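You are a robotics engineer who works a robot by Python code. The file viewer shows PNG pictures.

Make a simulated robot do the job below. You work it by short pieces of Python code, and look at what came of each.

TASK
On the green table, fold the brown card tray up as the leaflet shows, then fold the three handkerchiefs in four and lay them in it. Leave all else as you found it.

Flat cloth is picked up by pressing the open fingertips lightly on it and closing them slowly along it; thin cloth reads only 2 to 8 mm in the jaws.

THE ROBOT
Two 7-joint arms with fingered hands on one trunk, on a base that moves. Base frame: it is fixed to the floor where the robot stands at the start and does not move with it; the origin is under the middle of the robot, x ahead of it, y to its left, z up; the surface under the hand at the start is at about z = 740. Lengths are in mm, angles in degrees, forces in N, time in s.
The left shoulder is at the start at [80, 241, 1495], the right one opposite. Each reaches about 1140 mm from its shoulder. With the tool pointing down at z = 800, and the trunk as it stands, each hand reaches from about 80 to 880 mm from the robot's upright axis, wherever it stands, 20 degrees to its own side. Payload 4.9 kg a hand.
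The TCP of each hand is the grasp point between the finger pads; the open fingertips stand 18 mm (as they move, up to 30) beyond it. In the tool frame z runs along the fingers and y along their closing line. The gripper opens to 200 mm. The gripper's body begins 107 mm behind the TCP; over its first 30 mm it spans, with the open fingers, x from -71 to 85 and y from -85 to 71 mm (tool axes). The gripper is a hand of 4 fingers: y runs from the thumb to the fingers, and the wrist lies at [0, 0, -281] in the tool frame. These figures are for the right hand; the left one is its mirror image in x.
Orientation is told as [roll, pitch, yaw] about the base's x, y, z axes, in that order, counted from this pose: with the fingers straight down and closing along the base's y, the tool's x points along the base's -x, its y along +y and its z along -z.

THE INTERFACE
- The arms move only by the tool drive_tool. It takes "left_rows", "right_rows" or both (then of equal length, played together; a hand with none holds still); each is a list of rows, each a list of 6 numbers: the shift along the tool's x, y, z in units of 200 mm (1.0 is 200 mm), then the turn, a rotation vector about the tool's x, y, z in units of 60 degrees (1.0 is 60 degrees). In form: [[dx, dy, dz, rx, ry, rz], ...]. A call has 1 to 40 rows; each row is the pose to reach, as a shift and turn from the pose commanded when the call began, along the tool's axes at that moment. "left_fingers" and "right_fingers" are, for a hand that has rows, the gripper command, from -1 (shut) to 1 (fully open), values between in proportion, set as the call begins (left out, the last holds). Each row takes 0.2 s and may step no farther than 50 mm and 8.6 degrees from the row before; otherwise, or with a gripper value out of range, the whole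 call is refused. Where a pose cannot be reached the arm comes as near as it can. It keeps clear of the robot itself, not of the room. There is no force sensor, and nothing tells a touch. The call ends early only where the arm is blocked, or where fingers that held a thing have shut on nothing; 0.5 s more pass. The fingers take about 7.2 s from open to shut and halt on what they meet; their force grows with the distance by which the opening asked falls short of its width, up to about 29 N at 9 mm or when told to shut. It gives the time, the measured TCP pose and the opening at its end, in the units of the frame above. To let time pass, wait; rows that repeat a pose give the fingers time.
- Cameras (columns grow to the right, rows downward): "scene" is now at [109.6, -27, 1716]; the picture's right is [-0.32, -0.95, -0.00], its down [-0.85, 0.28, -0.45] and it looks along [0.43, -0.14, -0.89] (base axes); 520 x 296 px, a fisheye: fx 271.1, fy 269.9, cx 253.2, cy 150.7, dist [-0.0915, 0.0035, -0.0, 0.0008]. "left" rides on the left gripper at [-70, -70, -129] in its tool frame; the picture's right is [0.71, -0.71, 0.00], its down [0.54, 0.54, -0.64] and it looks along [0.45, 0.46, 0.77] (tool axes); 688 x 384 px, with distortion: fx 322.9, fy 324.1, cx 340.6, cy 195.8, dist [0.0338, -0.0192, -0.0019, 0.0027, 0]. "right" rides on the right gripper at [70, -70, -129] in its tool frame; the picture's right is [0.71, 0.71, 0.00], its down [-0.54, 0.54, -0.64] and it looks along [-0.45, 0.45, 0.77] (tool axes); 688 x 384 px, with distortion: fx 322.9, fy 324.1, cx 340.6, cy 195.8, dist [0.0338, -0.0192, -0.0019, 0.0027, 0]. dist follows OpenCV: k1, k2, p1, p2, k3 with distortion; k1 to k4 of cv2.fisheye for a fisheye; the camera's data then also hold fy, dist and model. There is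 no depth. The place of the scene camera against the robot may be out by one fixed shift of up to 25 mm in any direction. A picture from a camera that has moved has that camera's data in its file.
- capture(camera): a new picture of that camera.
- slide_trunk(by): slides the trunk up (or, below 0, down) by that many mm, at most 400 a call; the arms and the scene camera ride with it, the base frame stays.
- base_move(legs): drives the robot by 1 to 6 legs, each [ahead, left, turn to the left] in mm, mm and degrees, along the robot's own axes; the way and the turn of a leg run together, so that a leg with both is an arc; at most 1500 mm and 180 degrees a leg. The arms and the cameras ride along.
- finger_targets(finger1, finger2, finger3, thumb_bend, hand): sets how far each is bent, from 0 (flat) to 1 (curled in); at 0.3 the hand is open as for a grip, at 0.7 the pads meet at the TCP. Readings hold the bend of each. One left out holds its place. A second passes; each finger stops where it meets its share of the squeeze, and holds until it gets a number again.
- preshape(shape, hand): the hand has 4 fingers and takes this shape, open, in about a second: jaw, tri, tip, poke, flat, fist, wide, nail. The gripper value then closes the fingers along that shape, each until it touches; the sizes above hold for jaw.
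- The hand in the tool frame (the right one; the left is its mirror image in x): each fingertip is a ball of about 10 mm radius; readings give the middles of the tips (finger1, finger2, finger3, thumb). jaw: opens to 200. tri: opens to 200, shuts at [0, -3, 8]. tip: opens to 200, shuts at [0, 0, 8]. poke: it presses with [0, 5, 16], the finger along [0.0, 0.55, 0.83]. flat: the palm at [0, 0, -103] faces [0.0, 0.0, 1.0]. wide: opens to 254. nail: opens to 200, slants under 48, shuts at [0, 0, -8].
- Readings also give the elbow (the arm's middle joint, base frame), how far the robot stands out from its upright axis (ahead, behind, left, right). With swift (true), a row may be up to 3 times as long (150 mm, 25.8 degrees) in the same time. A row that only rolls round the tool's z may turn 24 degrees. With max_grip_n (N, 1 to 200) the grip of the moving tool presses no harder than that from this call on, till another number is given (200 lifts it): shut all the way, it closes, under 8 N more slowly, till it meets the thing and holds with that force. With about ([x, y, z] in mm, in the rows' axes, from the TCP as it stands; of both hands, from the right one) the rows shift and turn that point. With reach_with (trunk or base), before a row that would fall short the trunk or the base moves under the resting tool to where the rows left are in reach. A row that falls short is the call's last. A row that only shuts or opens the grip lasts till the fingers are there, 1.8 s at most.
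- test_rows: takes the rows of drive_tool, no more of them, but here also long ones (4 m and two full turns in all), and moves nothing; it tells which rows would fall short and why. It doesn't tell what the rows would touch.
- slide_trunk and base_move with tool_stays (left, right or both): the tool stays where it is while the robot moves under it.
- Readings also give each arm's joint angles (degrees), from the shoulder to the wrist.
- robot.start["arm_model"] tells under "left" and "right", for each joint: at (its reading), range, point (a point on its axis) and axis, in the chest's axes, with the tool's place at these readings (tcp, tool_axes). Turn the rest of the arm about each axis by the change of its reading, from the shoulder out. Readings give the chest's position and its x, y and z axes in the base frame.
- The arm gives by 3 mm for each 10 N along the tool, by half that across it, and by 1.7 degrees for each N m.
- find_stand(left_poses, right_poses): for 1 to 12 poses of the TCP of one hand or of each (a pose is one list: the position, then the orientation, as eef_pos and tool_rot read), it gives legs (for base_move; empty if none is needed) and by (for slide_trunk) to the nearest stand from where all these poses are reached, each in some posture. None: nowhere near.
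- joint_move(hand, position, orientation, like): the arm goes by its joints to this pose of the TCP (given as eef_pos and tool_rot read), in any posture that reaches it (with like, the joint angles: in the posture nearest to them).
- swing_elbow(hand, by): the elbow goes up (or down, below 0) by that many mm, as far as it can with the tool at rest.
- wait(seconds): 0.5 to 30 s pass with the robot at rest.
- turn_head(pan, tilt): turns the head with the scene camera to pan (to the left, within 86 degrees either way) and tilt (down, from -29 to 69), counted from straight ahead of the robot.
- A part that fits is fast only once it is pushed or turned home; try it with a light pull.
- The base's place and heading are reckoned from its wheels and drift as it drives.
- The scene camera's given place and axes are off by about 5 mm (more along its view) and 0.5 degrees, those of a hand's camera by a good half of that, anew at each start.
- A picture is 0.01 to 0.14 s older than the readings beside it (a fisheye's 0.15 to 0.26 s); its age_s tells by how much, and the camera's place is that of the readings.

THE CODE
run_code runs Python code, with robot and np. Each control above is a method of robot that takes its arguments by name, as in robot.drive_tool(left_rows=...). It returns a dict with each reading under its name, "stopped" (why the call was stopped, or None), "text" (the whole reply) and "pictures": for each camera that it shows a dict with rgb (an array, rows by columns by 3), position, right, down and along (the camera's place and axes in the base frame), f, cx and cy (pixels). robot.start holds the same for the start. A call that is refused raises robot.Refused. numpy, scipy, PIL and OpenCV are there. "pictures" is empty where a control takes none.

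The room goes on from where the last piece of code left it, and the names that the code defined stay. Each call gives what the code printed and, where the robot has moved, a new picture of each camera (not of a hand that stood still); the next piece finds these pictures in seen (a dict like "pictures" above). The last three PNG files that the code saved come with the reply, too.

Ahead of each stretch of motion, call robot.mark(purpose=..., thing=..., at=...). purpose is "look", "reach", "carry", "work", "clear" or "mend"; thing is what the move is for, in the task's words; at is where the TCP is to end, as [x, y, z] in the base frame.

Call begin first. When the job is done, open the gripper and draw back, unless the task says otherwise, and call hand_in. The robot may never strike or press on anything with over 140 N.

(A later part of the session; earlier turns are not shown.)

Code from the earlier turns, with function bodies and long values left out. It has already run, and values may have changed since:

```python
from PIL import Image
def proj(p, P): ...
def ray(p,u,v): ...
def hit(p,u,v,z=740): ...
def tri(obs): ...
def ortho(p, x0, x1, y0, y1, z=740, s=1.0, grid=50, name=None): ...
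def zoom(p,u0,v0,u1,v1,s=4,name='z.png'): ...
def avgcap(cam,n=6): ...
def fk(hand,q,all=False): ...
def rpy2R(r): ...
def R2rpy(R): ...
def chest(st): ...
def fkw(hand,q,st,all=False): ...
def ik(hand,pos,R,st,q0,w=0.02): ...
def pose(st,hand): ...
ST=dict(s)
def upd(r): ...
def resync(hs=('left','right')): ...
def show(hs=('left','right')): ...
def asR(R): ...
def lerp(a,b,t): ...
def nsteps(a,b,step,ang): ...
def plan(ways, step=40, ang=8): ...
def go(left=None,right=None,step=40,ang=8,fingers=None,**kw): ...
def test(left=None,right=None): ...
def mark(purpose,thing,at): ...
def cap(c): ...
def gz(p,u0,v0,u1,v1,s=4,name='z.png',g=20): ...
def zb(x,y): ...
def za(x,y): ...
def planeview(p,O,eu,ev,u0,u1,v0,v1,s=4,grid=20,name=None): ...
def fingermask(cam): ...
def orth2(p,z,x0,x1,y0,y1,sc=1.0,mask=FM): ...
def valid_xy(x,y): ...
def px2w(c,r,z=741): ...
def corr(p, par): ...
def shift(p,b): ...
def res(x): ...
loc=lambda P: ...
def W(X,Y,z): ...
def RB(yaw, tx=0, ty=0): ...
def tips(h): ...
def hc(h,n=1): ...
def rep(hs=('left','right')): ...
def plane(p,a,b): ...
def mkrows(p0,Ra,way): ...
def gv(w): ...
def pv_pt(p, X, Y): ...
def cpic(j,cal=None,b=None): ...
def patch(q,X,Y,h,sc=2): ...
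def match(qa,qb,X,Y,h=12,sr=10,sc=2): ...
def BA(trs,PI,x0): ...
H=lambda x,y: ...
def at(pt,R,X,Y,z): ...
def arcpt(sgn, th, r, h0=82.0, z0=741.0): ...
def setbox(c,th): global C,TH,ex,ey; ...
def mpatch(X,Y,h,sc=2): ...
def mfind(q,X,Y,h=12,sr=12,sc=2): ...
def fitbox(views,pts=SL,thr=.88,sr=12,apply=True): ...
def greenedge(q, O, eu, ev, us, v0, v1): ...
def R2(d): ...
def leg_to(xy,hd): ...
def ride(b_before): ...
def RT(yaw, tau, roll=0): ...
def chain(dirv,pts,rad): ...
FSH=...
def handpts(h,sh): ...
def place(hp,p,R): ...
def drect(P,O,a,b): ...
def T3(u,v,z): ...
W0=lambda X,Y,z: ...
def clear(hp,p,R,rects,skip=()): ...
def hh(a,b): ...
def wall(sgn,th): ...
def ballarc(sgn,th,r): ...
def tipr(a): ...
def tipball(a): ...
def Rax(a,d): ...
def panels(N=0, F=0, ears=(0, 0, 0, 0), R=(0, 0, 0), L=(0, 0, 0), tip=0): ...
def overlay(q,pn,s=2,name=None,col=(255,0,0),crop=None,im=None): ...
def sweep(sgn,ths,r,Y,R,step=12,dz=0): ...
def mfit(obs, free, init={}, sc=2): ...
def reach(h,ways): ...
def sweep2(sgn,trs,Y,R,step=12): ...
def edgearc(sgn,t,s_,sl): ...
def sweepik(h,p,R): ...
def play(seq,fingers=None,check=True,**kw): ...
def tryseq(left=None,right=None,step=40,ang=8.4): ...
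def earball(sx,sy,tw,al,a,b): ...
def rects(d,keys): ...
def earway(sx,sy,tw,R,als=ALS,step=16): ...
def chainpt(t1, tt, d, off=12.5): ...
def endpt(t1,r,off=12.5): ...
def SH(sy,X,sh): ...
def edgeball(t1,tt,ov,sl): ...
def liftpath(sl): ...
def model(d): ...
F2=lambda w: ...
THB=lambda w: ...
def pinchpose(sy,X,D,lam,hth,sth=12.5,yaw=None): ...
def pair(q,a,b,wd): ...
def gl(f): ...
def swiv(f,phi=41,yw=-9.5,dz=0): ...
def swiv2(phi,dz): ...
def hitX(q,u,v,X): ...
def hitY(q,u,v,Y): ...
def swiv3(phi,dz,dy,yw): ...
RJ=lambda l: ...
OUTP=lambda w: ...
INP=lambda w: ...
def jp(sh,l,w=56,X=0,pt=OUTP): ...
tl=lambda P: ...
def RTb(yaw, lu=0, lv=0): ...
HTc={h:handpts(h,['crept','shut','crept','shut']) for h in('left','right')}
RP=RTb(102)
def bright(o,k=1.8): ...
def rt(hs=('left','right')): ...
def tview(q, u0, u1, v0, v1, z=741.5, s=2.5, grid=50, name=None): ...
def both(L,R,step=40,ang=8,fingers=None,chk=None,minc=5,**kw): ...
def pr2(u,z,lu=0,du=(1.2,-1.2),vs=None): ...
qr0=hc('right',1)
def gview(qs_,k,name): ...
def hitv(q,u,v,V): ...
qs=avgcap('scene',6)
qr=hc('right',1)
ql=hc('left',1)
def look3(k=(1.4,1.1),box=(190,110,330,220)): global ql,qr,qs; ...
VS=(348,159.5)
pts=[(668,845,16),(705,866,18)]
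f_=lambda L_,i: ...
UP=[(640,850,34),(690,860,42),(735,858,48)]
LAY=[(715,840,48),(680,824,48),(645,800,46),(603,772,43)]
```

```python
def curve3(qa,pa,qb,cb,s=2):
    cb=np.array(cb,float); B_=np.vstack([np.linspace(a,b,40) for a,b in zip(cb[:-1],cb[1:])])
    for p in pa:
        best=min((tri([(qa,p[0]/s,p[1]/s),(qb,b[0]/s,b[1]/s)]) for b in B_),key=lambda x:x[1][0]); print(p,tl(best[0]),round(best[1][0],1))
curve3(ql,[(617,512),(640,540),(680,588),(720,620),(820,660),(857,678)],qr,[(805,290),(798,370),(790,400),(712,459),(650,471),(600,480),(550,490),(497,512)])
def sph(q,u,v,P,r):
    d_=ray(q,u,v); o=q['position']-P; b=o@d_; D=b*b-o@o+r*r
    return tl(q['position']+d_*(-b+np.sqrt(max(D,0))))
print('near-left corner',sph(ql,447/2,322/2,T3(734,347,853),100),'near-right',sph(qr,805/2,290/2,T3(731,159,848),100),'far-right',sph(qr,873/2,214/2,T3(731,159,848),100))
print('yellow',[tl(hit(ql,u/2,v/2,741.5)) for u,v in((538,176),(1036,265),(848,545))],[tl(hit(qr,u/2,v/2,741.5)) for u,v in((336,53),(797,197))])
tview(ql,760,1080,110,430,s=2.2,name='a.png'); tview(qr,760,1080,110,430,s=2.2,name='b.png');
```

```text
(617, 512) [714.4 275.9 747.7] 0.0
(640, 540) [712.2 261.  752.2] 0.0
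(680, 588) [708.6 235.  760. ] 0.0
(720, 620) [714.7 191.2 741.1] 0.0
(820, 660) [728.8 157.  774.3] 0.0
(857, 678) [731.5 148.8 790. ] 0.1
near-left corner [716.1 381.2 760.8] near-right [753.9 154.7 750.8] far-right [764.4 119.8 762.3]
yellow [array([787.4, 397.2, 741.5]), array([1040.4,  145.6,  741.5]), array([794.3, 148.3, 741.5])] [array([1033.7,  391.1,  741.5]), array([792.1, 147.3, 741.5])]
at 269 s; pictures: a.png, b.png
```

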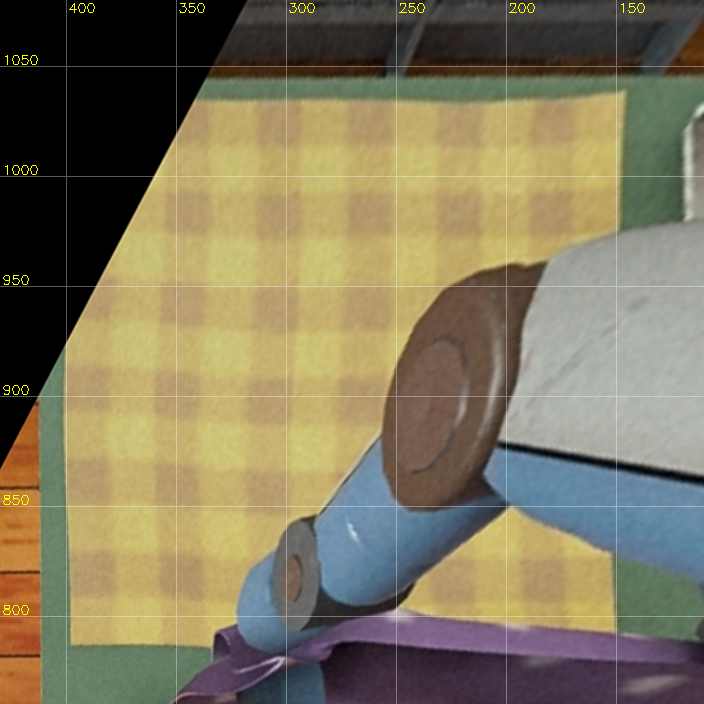

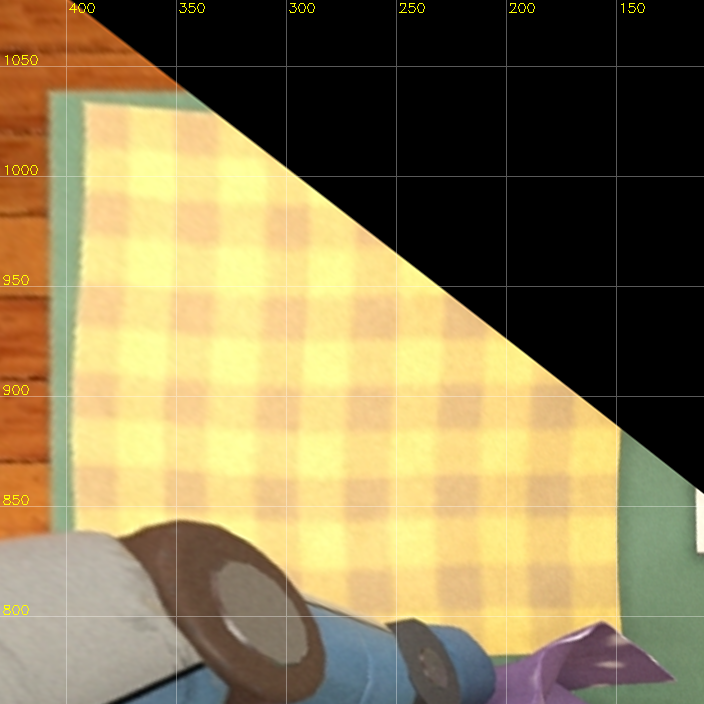

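```python
f_=lambda L_,i,st=14:[pr2(u,z,l,du=(2,-2),vs=VS)[i]+(st,) for u,z,l in L_]
OV=[(640,868,28),(540,868,8),(468,856,0),(455,815,-6)]
LAY=[(490,800,-12),(535,792,-20),(590,780,-28),(650,771,-35)]
print(tryseq(left=f_(OV,0,30)+f_(LAY,0),right=f_(OV,1,30)+f_(LAY,1)))
mark('mend','purple handkerchief',f_(LAY,1)[-1][0])
both(f_(OV,0,30)+f_(LAY,0,16),f_(OV,1,30)+f_(LAY,1,16),chk=HTc,minc=2); rt(); look3()
```

```text
every row is in reach
rows 27 hand gap 4.7 leaflet gap [np.float64(224.7), np.float64(51.7)]
left tcp [655.7 349.5 768.5] cmd [656.5 349.  769.6] w 12.2 bend [0.18, 0.72, 0.19, 0.67] 
  tips [[627.9, 471.1, 766.4], [647.5, 346.4, 770.0], [678.5, 228.4, 764.7], [660.6, 350.7, 759.1]] 
  q [19.9, 58.7, -111.8, 53.7, 102.7, -77.7, -135.6] [35.0, -0.1, 117.0]
right tcp [652.3 160.9 768.8] cmd [652.5 160.5 769.6] w 0.0 bend [0.26, 0.69, 0.26, 0.7] 
  tips [[672.4, 47.1, 763.9], [637.0, 158.2, 768.8], [625.7, 274.1, 763.5], [653.6, 161.3, 758.7]] 
  q [12.9, 60.0, -113.7, 51.7, 97.5, -83.2, -149.3] [34.9, 0.0, 116.8]
at 279 s; pictures: scene, right, left, a.png, b.png, c.png
```

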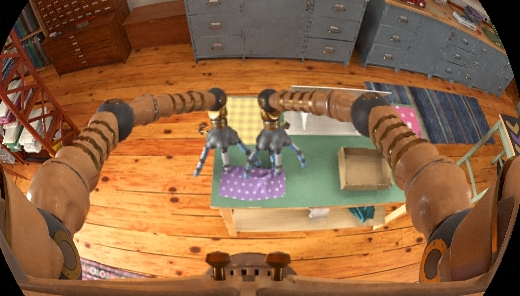

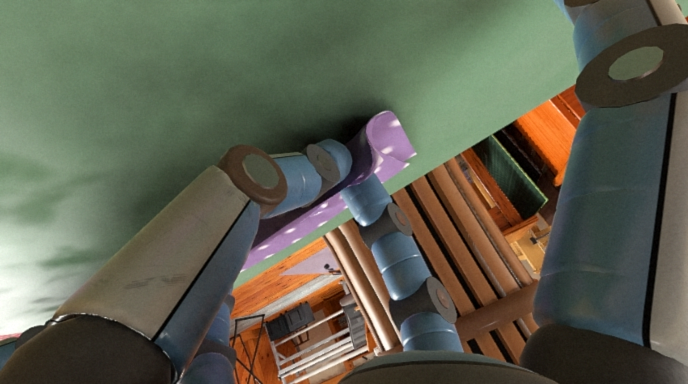

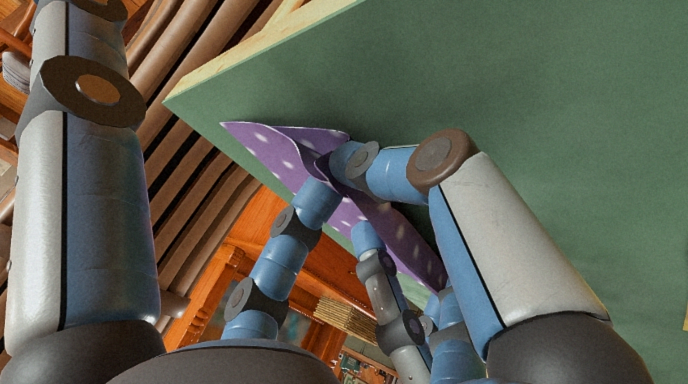

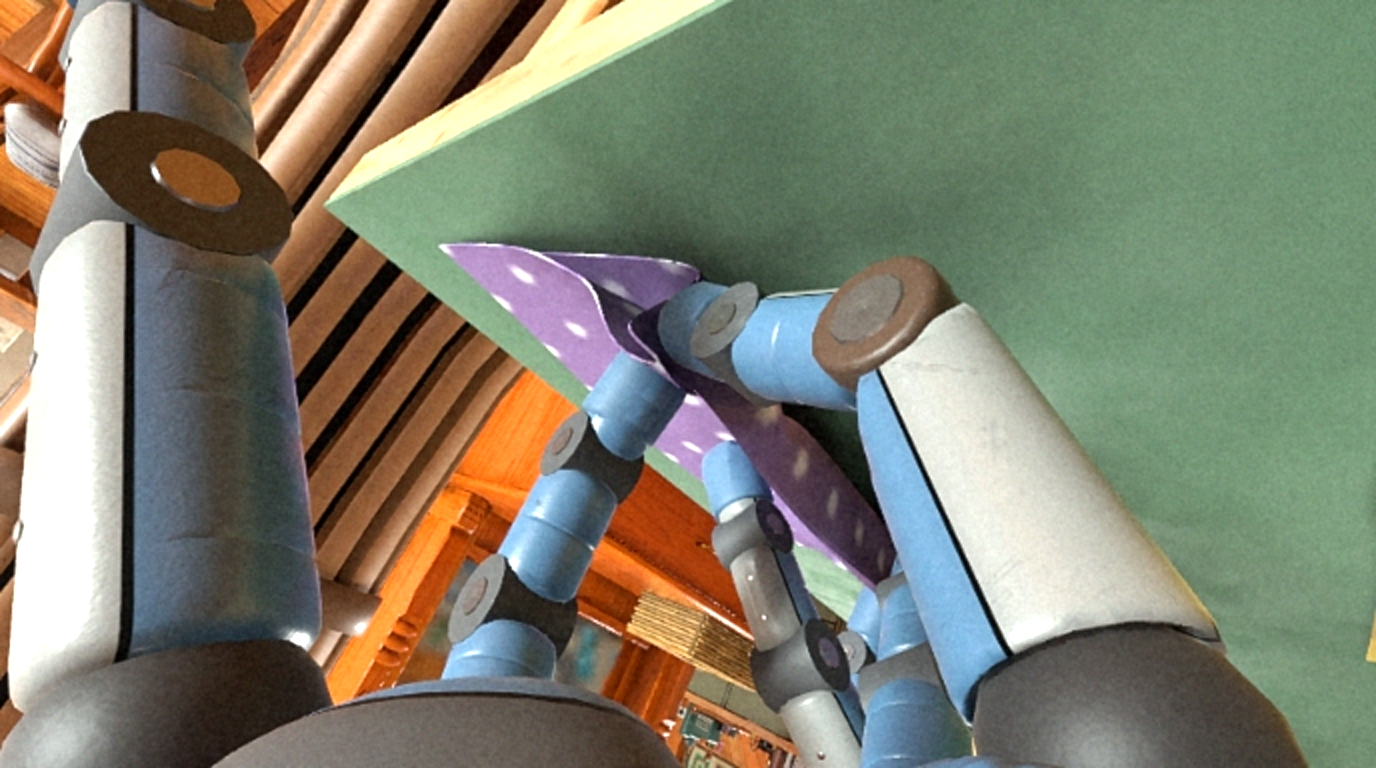

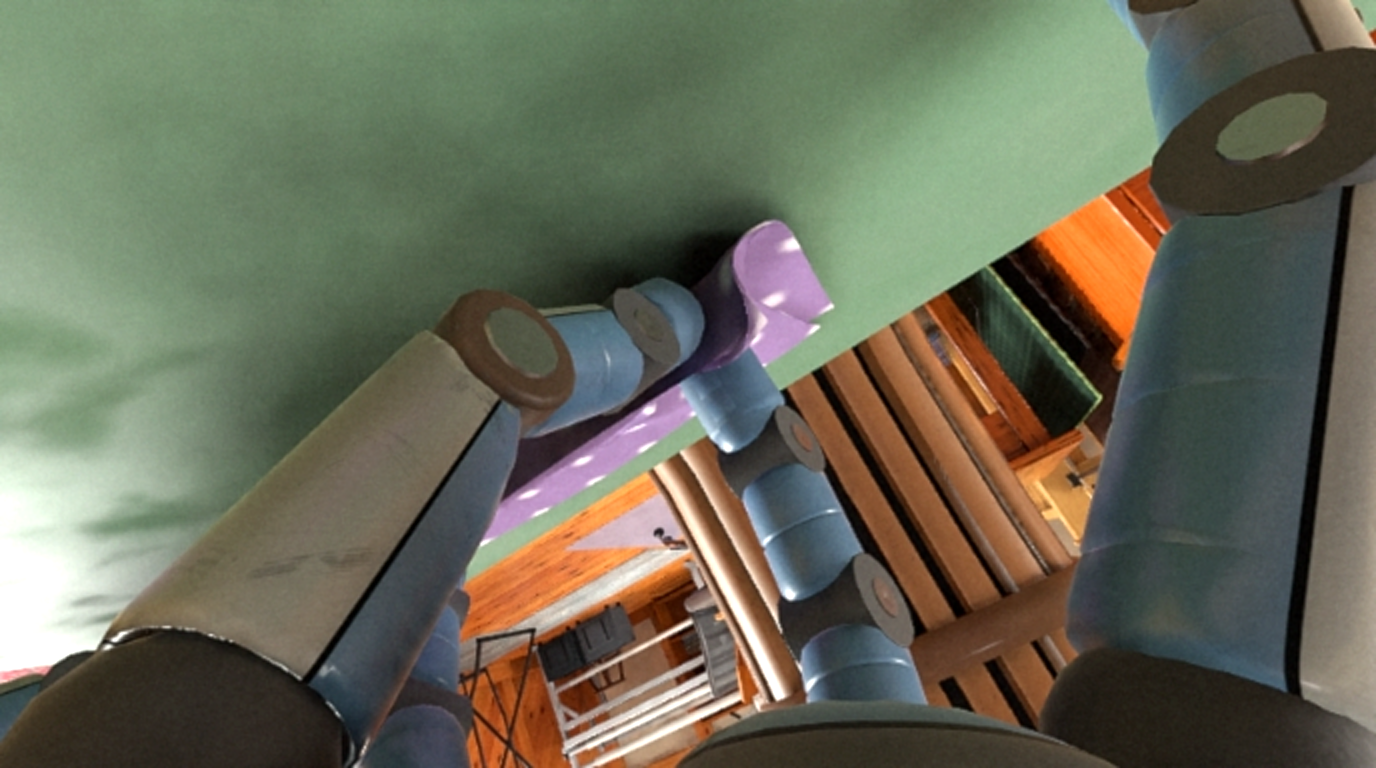

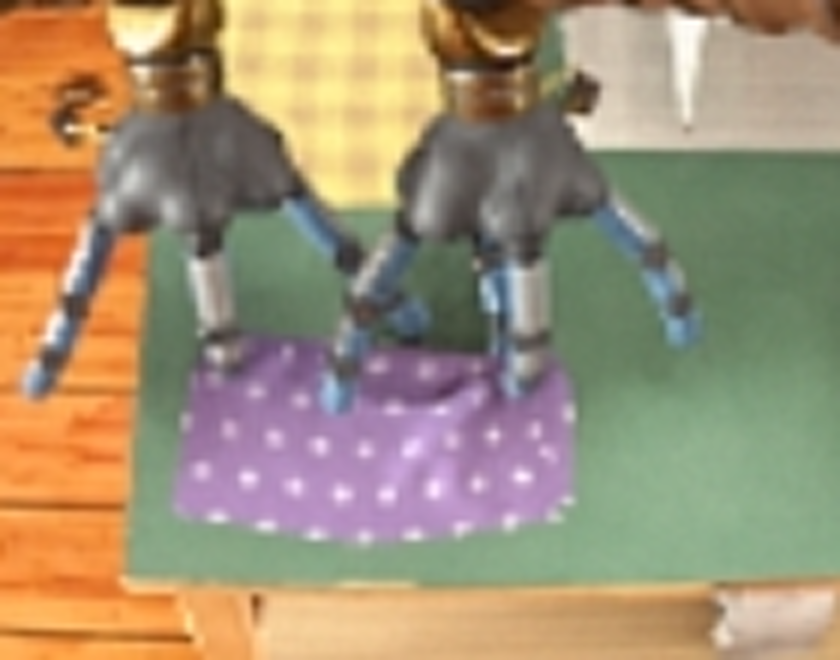

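```python
VS=(352.5,155)
g_=lambda u,z,l,i,st=14:pr2(u,z,l,du=(2,-2),vs=VS)[i]+(st,)
mark('work','purple handkerchief',g_(668,771,-40,1)[0])
both([g_(668,771,-40,0,7)],[g_(668,771,-40,1,7)],chk=HTc,minc=2)
qs1=avgcap('scene',2)
mark('clear','purple handkerchief',g_(700,850,-10,1)[0])
P_=[(668,773,-40,1),(669,775,-40,1),(684,783,-40,9),(705,805,-34,16),(700,850,-10,25)]
both([g_(u,z,l,0,s_) for u,z,l,s_ in P_],[g_(u,z,l,1,s_) for u,z,l,s_ in P_],chk=HTc,minc=2,fingers={'left':gv(24),'right':gv(24)}); rt(); look3()
Image.fromarray(np.hstack([zoom(q_,200,130,310,215,6,None) for q_ in(qs1,qs)])).save('c.png')
```

```text
rows 3 hand gap 8.4 leaflet gap [np.float64(228.1), np.float64(37.8)]
rows 12 hand gap 8.4 leaflet gap [np.float64(216.9), np.float64(31.4)]
left tcp [702.5 353.5 849.7] cmd [703.4 352.8 849.9] w 23.8 bend [0.0, 0.65, 0.0, 0.65] 
  tips [[674.0, 491.5, 858.8], [680.4, 348.8, 845.0], [735.1, 213.2, 861.4], [722.6, 357.9, 837.4]] 
  q [29.2, 73.2, -119.5, 86.4, 83.1, -62.4, -107.3] [9.8, 0.1, 117.2]
right tcp [699.  155.6 849.4] cmd [699.4 155.3 849.9] w 24.5 bend [0.0, 0.65, 0.0, 0.65] 
  tips [[729.7, 19.0, 857.2], [677.0, 150.5, 844.8], [671.4, 293.1, 857.1], [719.7, 159.7, 837.9]] 
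  q [33.6, 60.6, -106.1, 86.9, 67.0, -80.6, -131.1] [9.6, -0.1, 117.0]
at 286 s; pictures: scene, right, left, a.png, b.png, c.png
```

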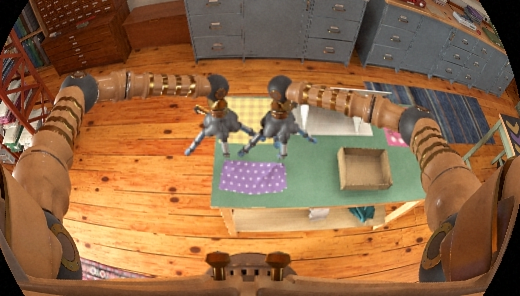

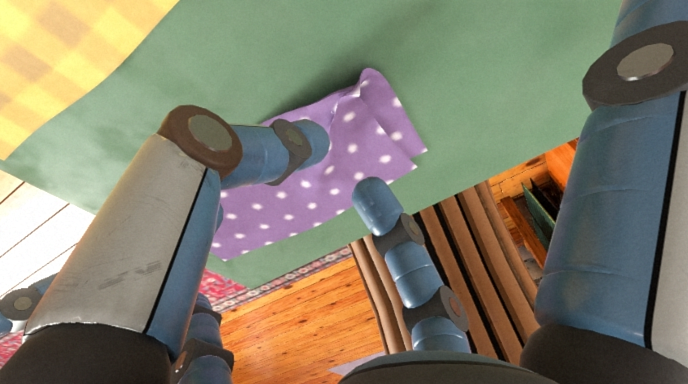

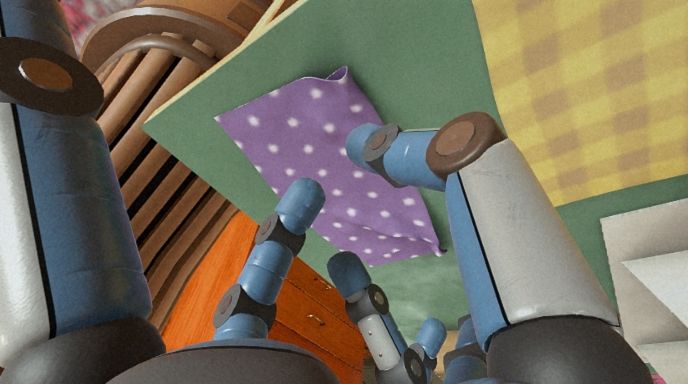

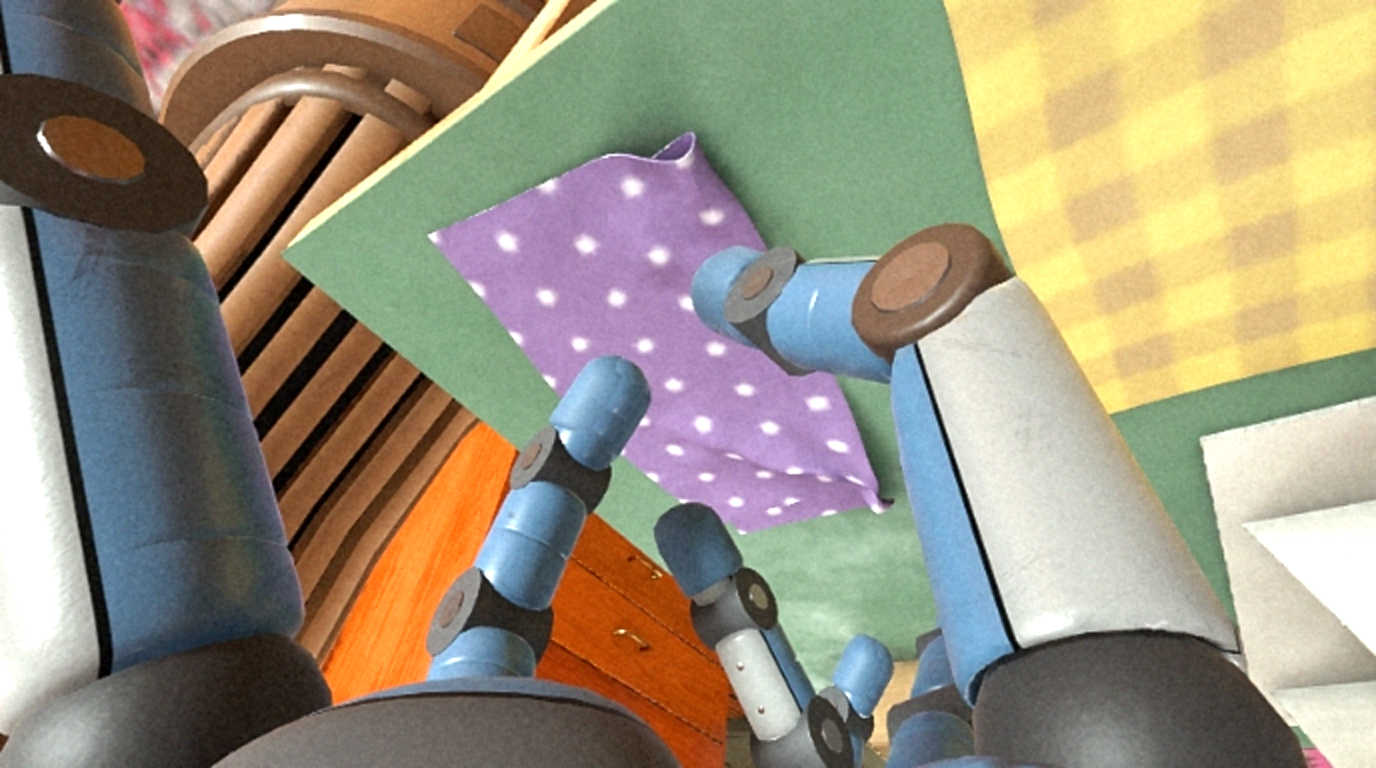

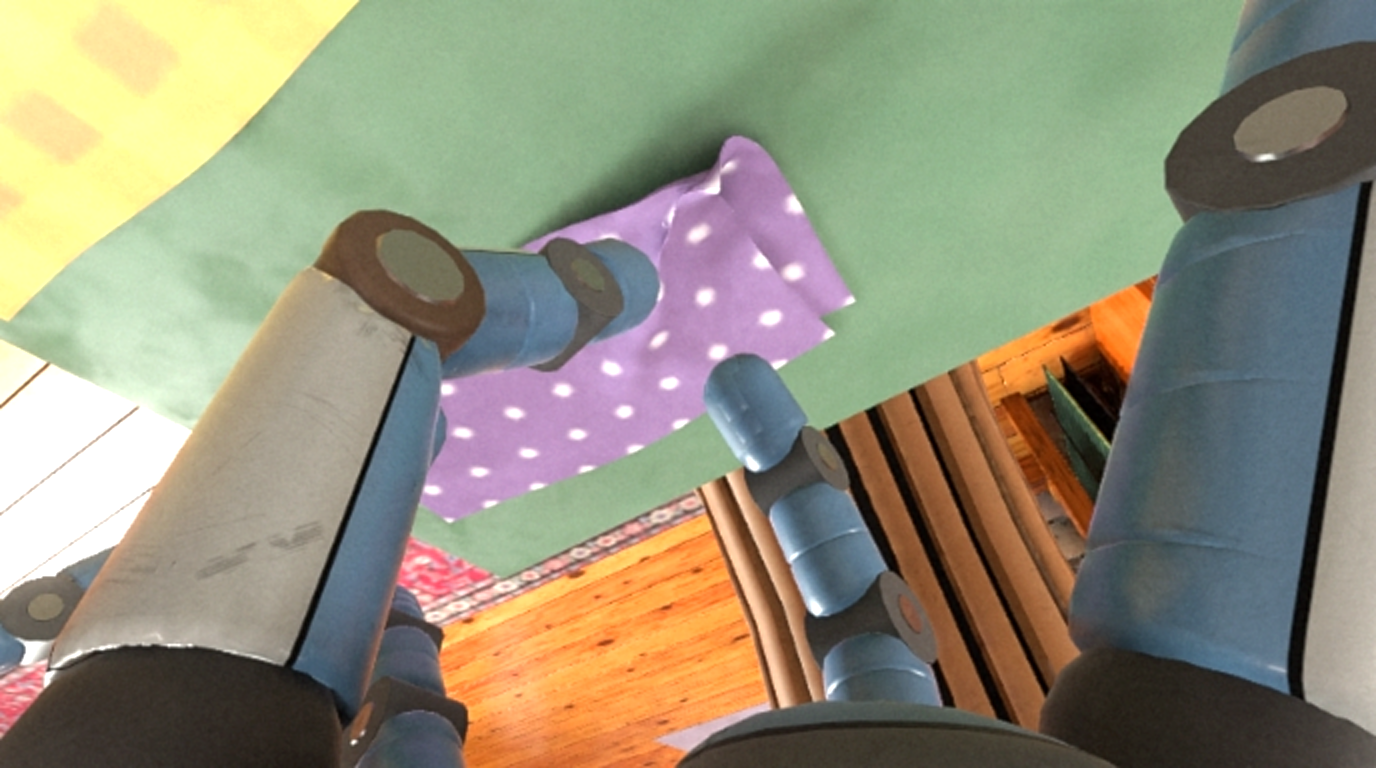

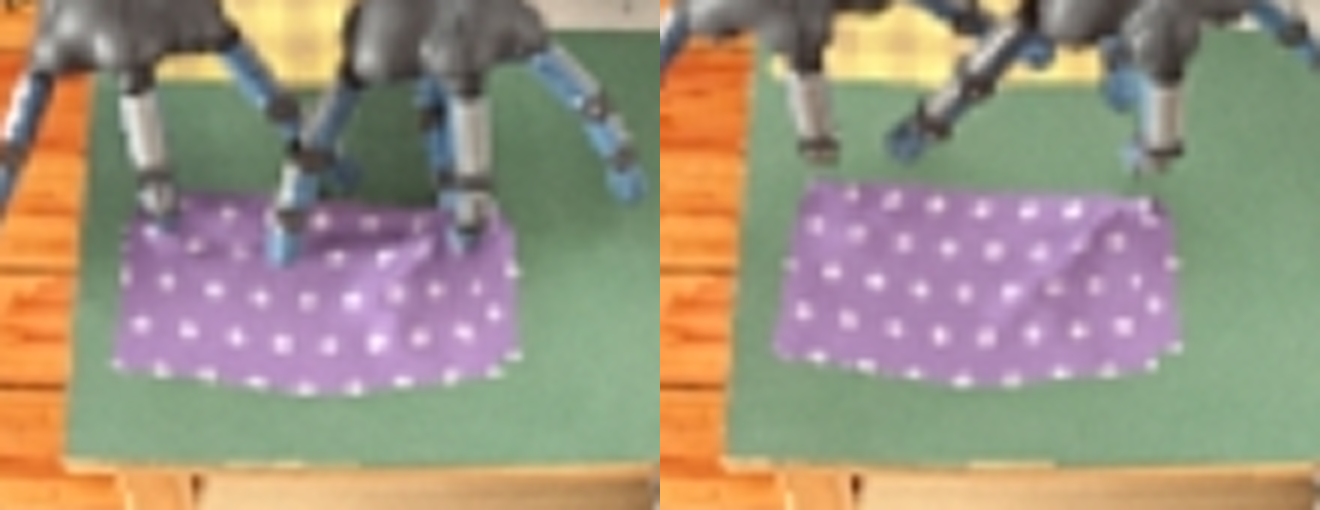

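```python
qr=hc('right',4); ql=hc('left',4)
Image.fromarray(np.hstack([bright(tview(q_,520,730,100,410,z=745,s=2.4),k) for q_,k in((ql,1.3),(qr,1))])).save('a.png')
Image.fromarray(bright(zoom(qr,280,50,440,200,7,None),1.1)).save('b.png')
```

```text
at 286 s; pictures: a.png, b.png
```

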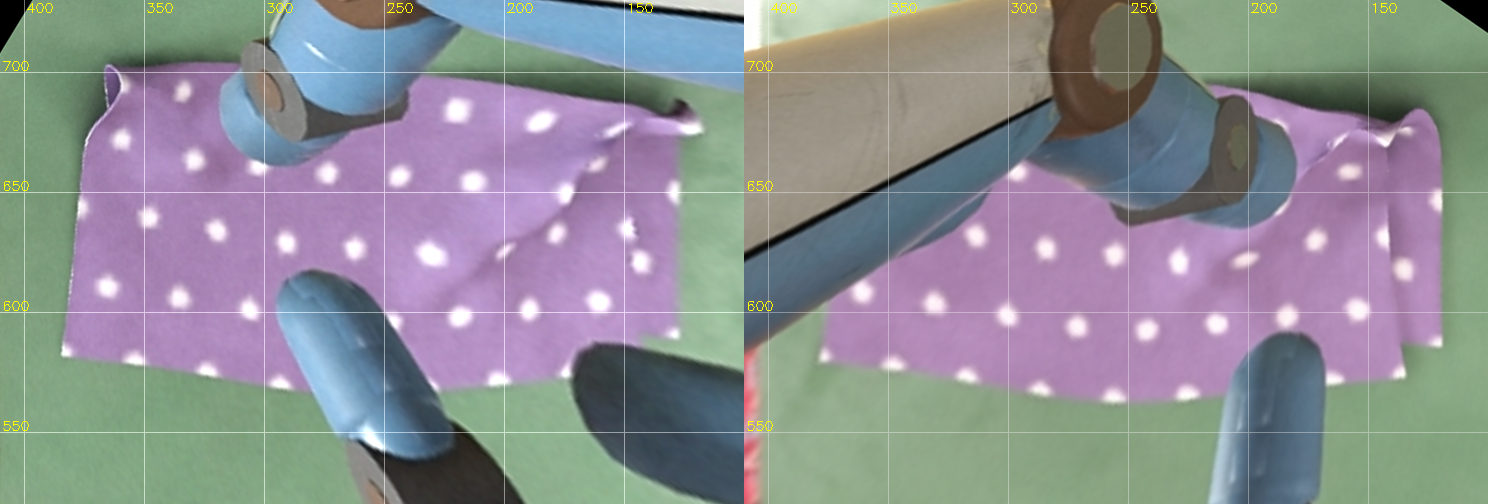

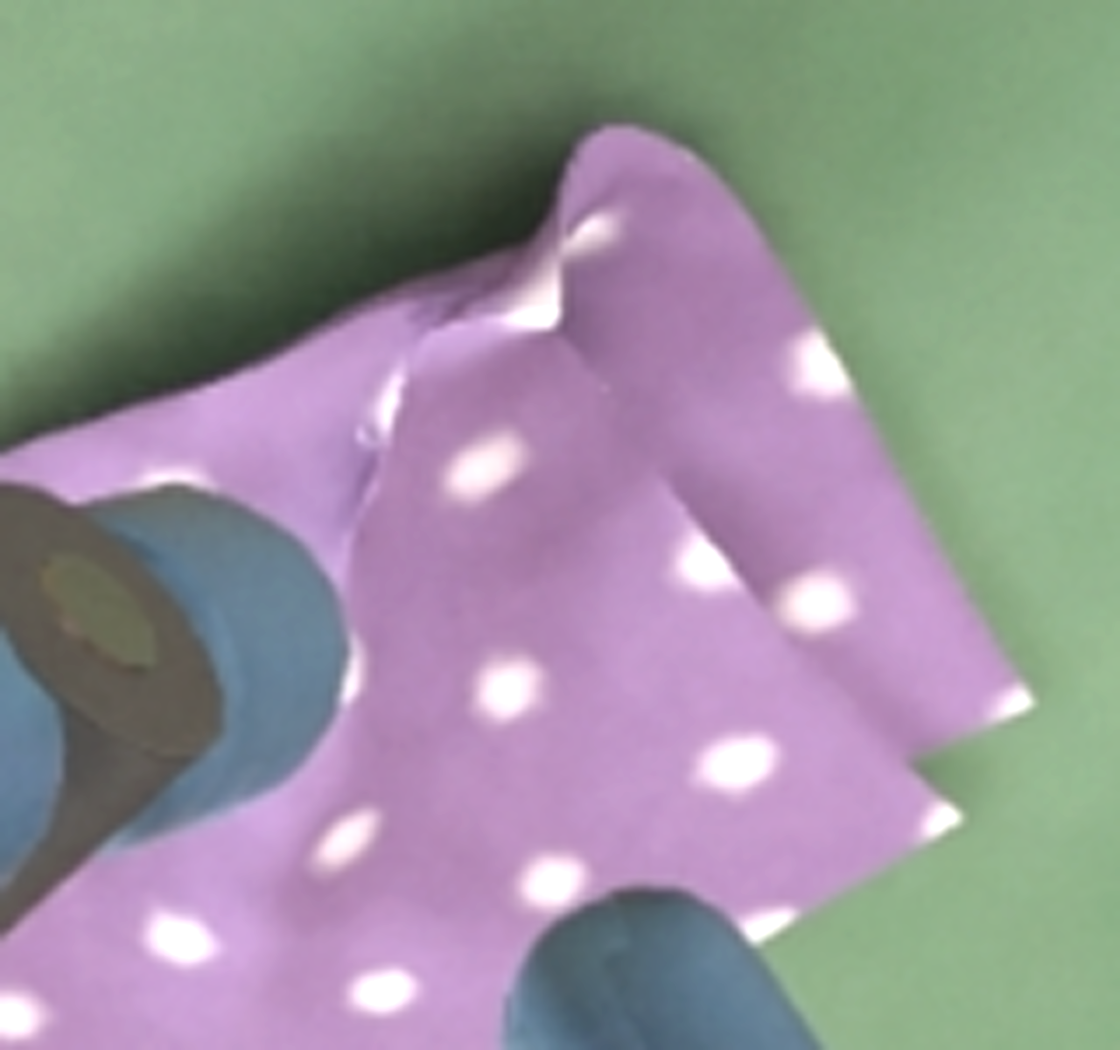

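```python
FSH['t76']=[(55,-110),(71,-51),(54,-16),(48,8)]; HT76={h:handpts(h,['flat','t76','flat','t76']) for h in('left','right')}
R2f=RTb(-2.6); g2=(634,252)
mark('reach','purple handkerchief',T3(*g2,757.5))
Lw=[(T3(700,470,870),RP),(T3(720,520,880),RP),(None,None),(None,None)]
Rw=[(T3(665,180,845),RTb(60)),(T3(*g2,800),R2f),(T3(*g2,772),R2f,15),(T3(*g2,757.5),R2f,5)]
both(Lw,Rw,chk=HT76,fingers={'right':gv(76)}); rt(['right'])
qr0=hc('right',1)
mark('work','purple handkerchief',T3(*g2,757.5))
r=play({'right':[(T3(*g2,757.5),R2f)]*12},{'right':-1}); rt(['right']); print(ST['right_fingertips'])
qr=hc('right',1); qs=avgcap('scene',2); ql=hc('left',2)
Image.fromarray(np.hstack([bright(zoom(q_,150,0,550,384,2,None),1.15) for q_ in(qr0,qr)])).save('a.png'); zoom(qs,200,130,310,215,8,'c.png'); Image.fromarray(bright(zoom(ql,0,0,688,384,2,None),1.4)).save('b.png')
```

```text
rows 19 hand gap -6.3 leaflet gap [np.float64(215.9), np.float64(47.2)]
Traceback (most recent call last):
  File "code142", line 6, in <module>
    both(Lw,Rw,chk=HT76,fingers={'right':gv(76)}); rt(['right'])
    ~~~~^^^^^^^^^^^^^^^^^^^^^^^^^^^^^^^^^^^^^^^^^
  File "code126", line 7, in both
    print('rows',len(cl),'hand gap',min(cl),'leaflet gap',lf); assert min(cl)>minc and min(lf)>12
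                                                                      ^^^^^^^^^^^^^^^^^^^^^^^^^^^
AssertionError
at 286 s; pictures: none, as the robot has not moved
```

```python
Lw=[(T3(712,455,868),RP,35),(T3(720,520,880),RP),(None,None),(None,None)]
Rw=[(T3(685,160,848),RTb(102)),(T3(*g2,800),R2f),(T3(*g2,772),R2f,15),(T3(*g2,757.5),R2f,5)]
both(Lw,Rw,chk=HT76,fingers={'right':gv(76)}); rt(['right'])
qr0=hc('right',1)
mark('work','purple handkerchief',T3(*g2,757.5))
r=play({'right':[(T3(*g2,757.5),R2f)]*12},{'right':-1}); rt(['right']); print(ST['right_fingertips'])
qr=hc('right',1); qs=avgcap('scene',2); ql=hc('left',2)
Image.fromarray(np.hstack([bright(zoom(q_,150,0,550,384,2,None),1.15) for q_ in(qr0,qr)])).save('a.png'); zoom(qs,200,130,310,215,8,'c.png'); Image.fromarray(bright(zoom(ql,0,0,688,384,2,None),1.4)).save('b.png')
```

```text
rows 22 hand gap 20.6 leaflet gap [np.float64(221.1), np.float64(41.1)]
right tcp [633.7 252.4 759.3] cmd [634.  252.  757.5] w 76.5 bend [0.0, 0.55, 0.0, 0.55] 
  tips [[489.9, 259.8, 769.4], [636.6, 300.7, 751.3], [779.6, 245.2, 773.6], [631.2, 204.6, 751.5]] 
  q [34.8, 31.2, -94.1, 87.7, 30.3, -86.0, -29.2] [-0.1, -0.1, 12.3]
right tcp [634.2 252.8 759.6] cmd [634.  252.  757.5] w 0.4 bend [0.25, 0.69, 0.26, 0.7] 
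  tips [[517.2, 258.7, 752.8], [634.8, 264.3, 751.6], [749.1, 246.5, 754.0], [633.7, 246.4, 751.2]] 
  q [35.0, 31.2, -94.1, 87.8, 30.3, -85.8, -29.3] [0.1, -0.1, 12.3]
[[117.2, 0.3, 6.6], [0.0, 11.5, 8.0], [-115.0, -0.8, 5.8], [0.2, -6.4, 8.4]]
at 296 s; pictures: scene, right, left, a.png, c.png, b.png
```

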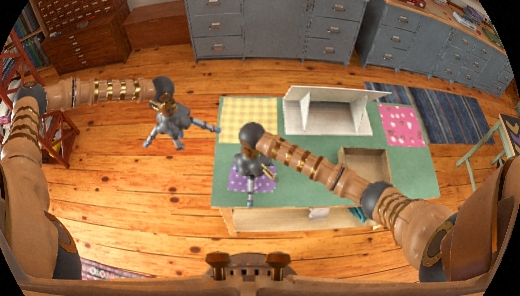

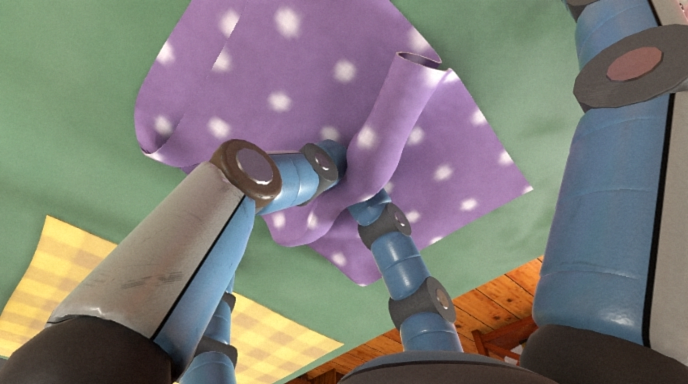

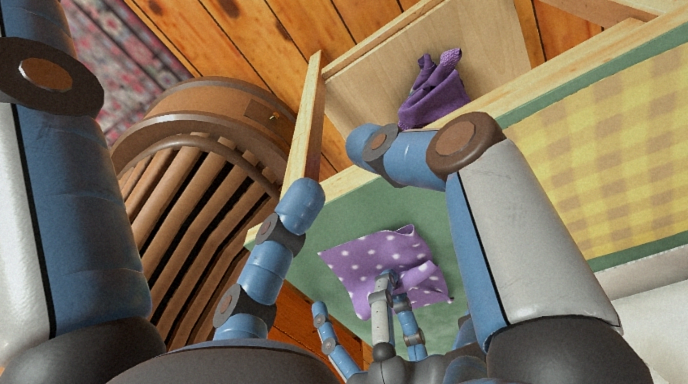

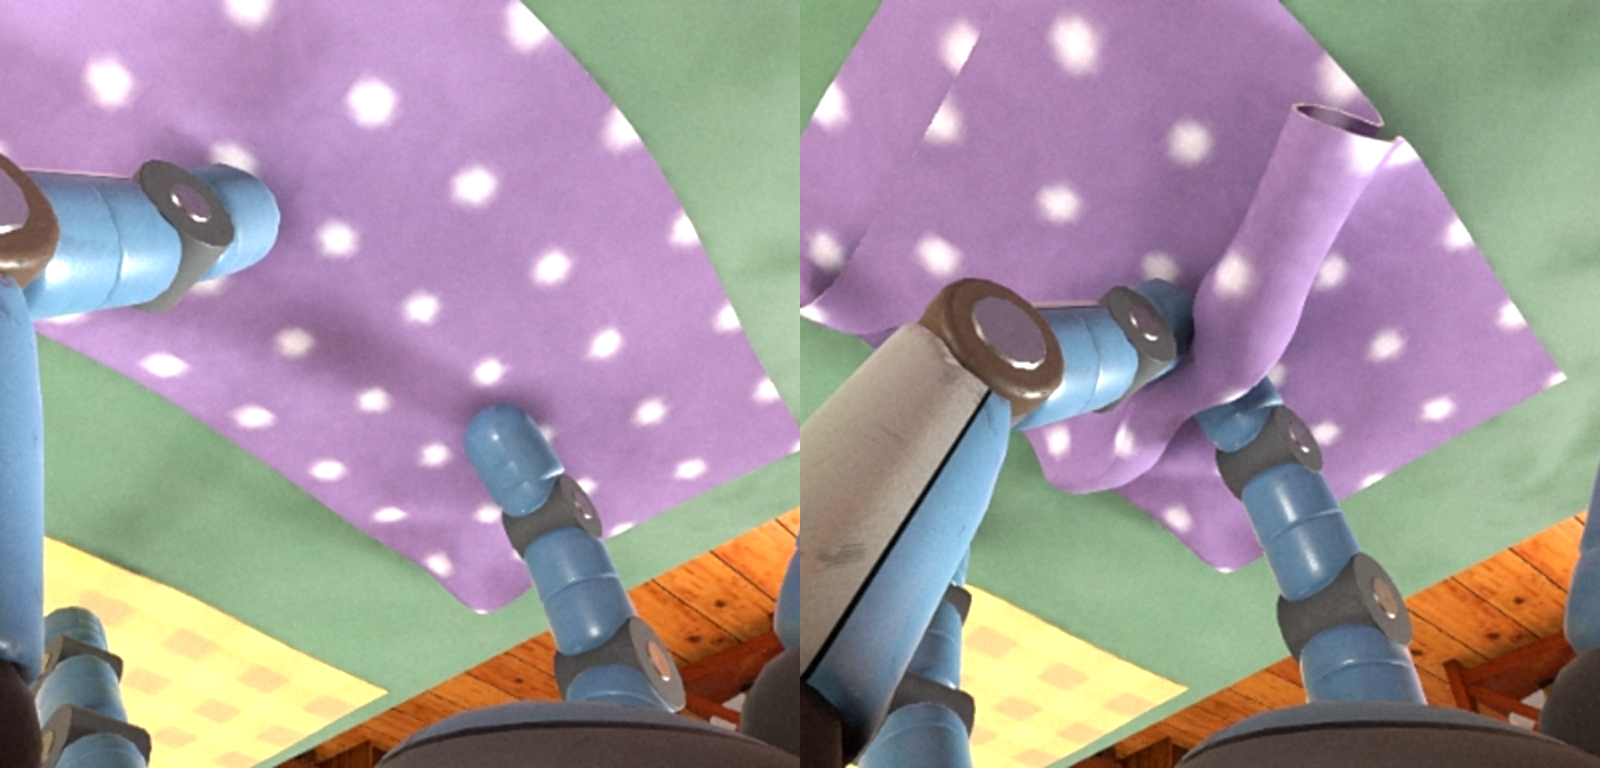

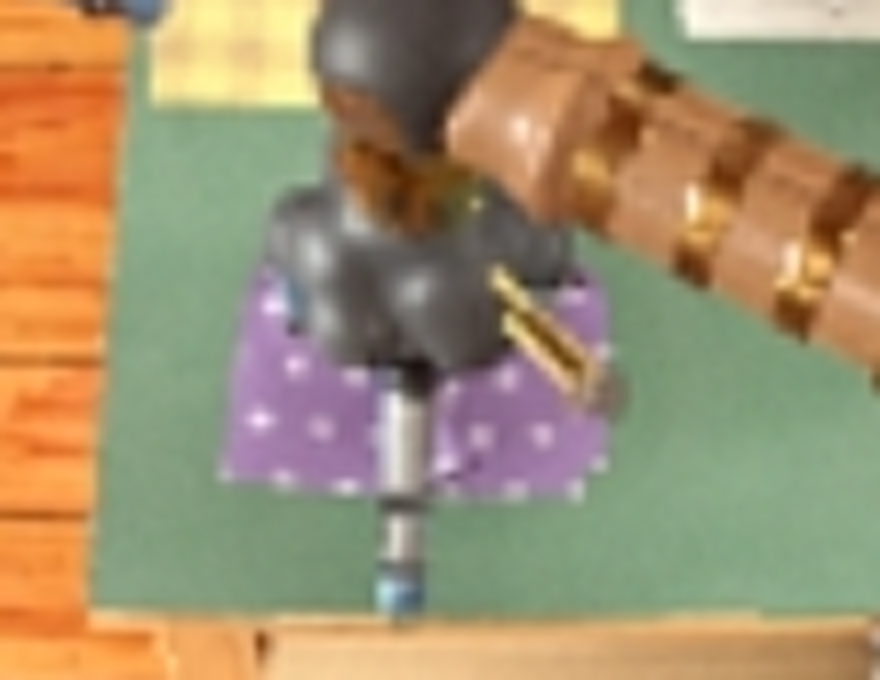

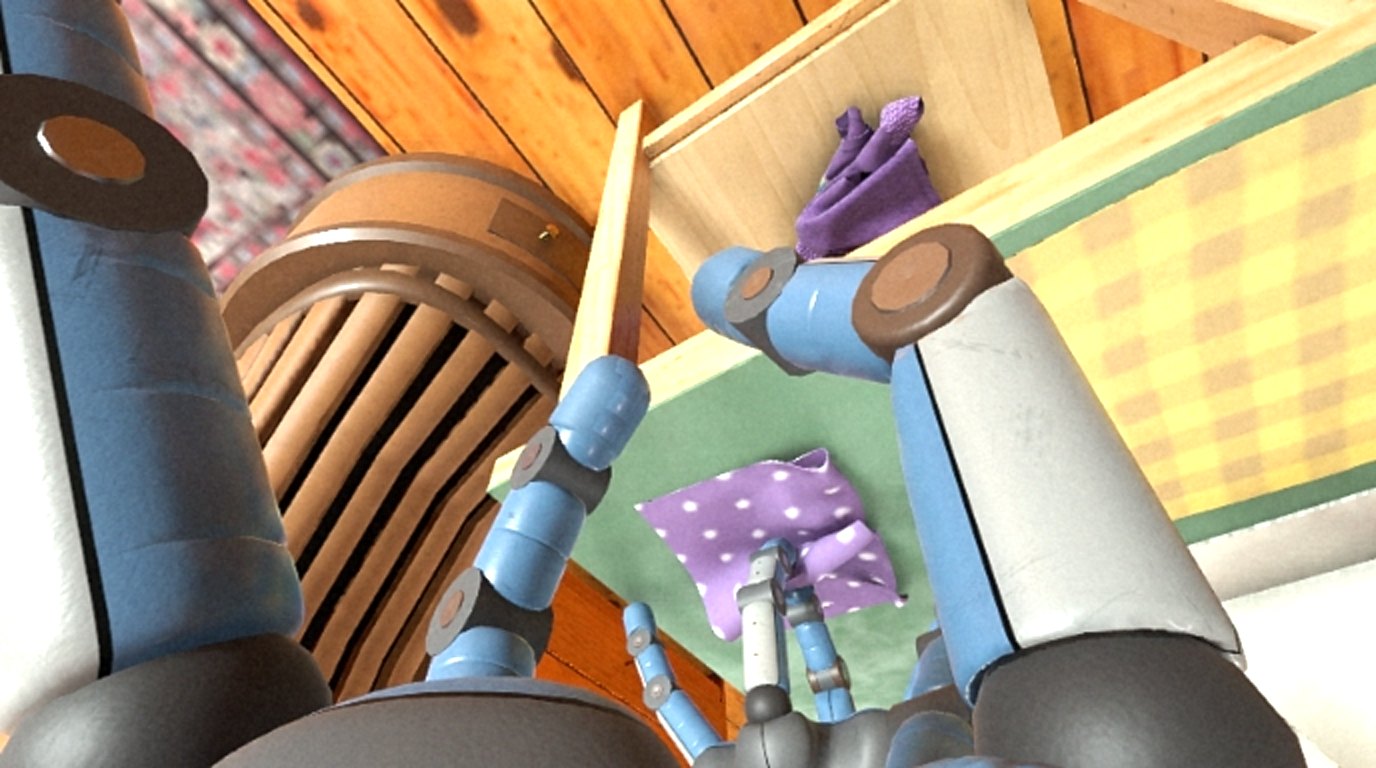

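```python
mark('carry','purple handkerchief',T3(640,150,880))
go(right=[(T3(634,252,770),R2f,7),(T3(634,250,815),R2f,13),(T3(636,235,860),R2f,16),(T3(642,150,885),RB(0),25)]); rt(['right']); look3(box=(200,110,400,220))
```

```text
right tcp [641.3 150.  884.8] cmd [642. 150. 885.] w 0.4 bend [0.27, 0.69, 0.26, 0.7] 
  tips [[527.0, 155.2, 878.5], [641.8, 161.5, 876.8], [756.2, 144.0, 879.2], [640.8, 143.7, 876.4]] 
  q [52.8, 36.5, -97.4, 108.0, 36.1, -99.8, -33.1] [0.2, -0.1, 12.4]
at 300 s; pictures: scene, right, a.png, b.png, c.png
```

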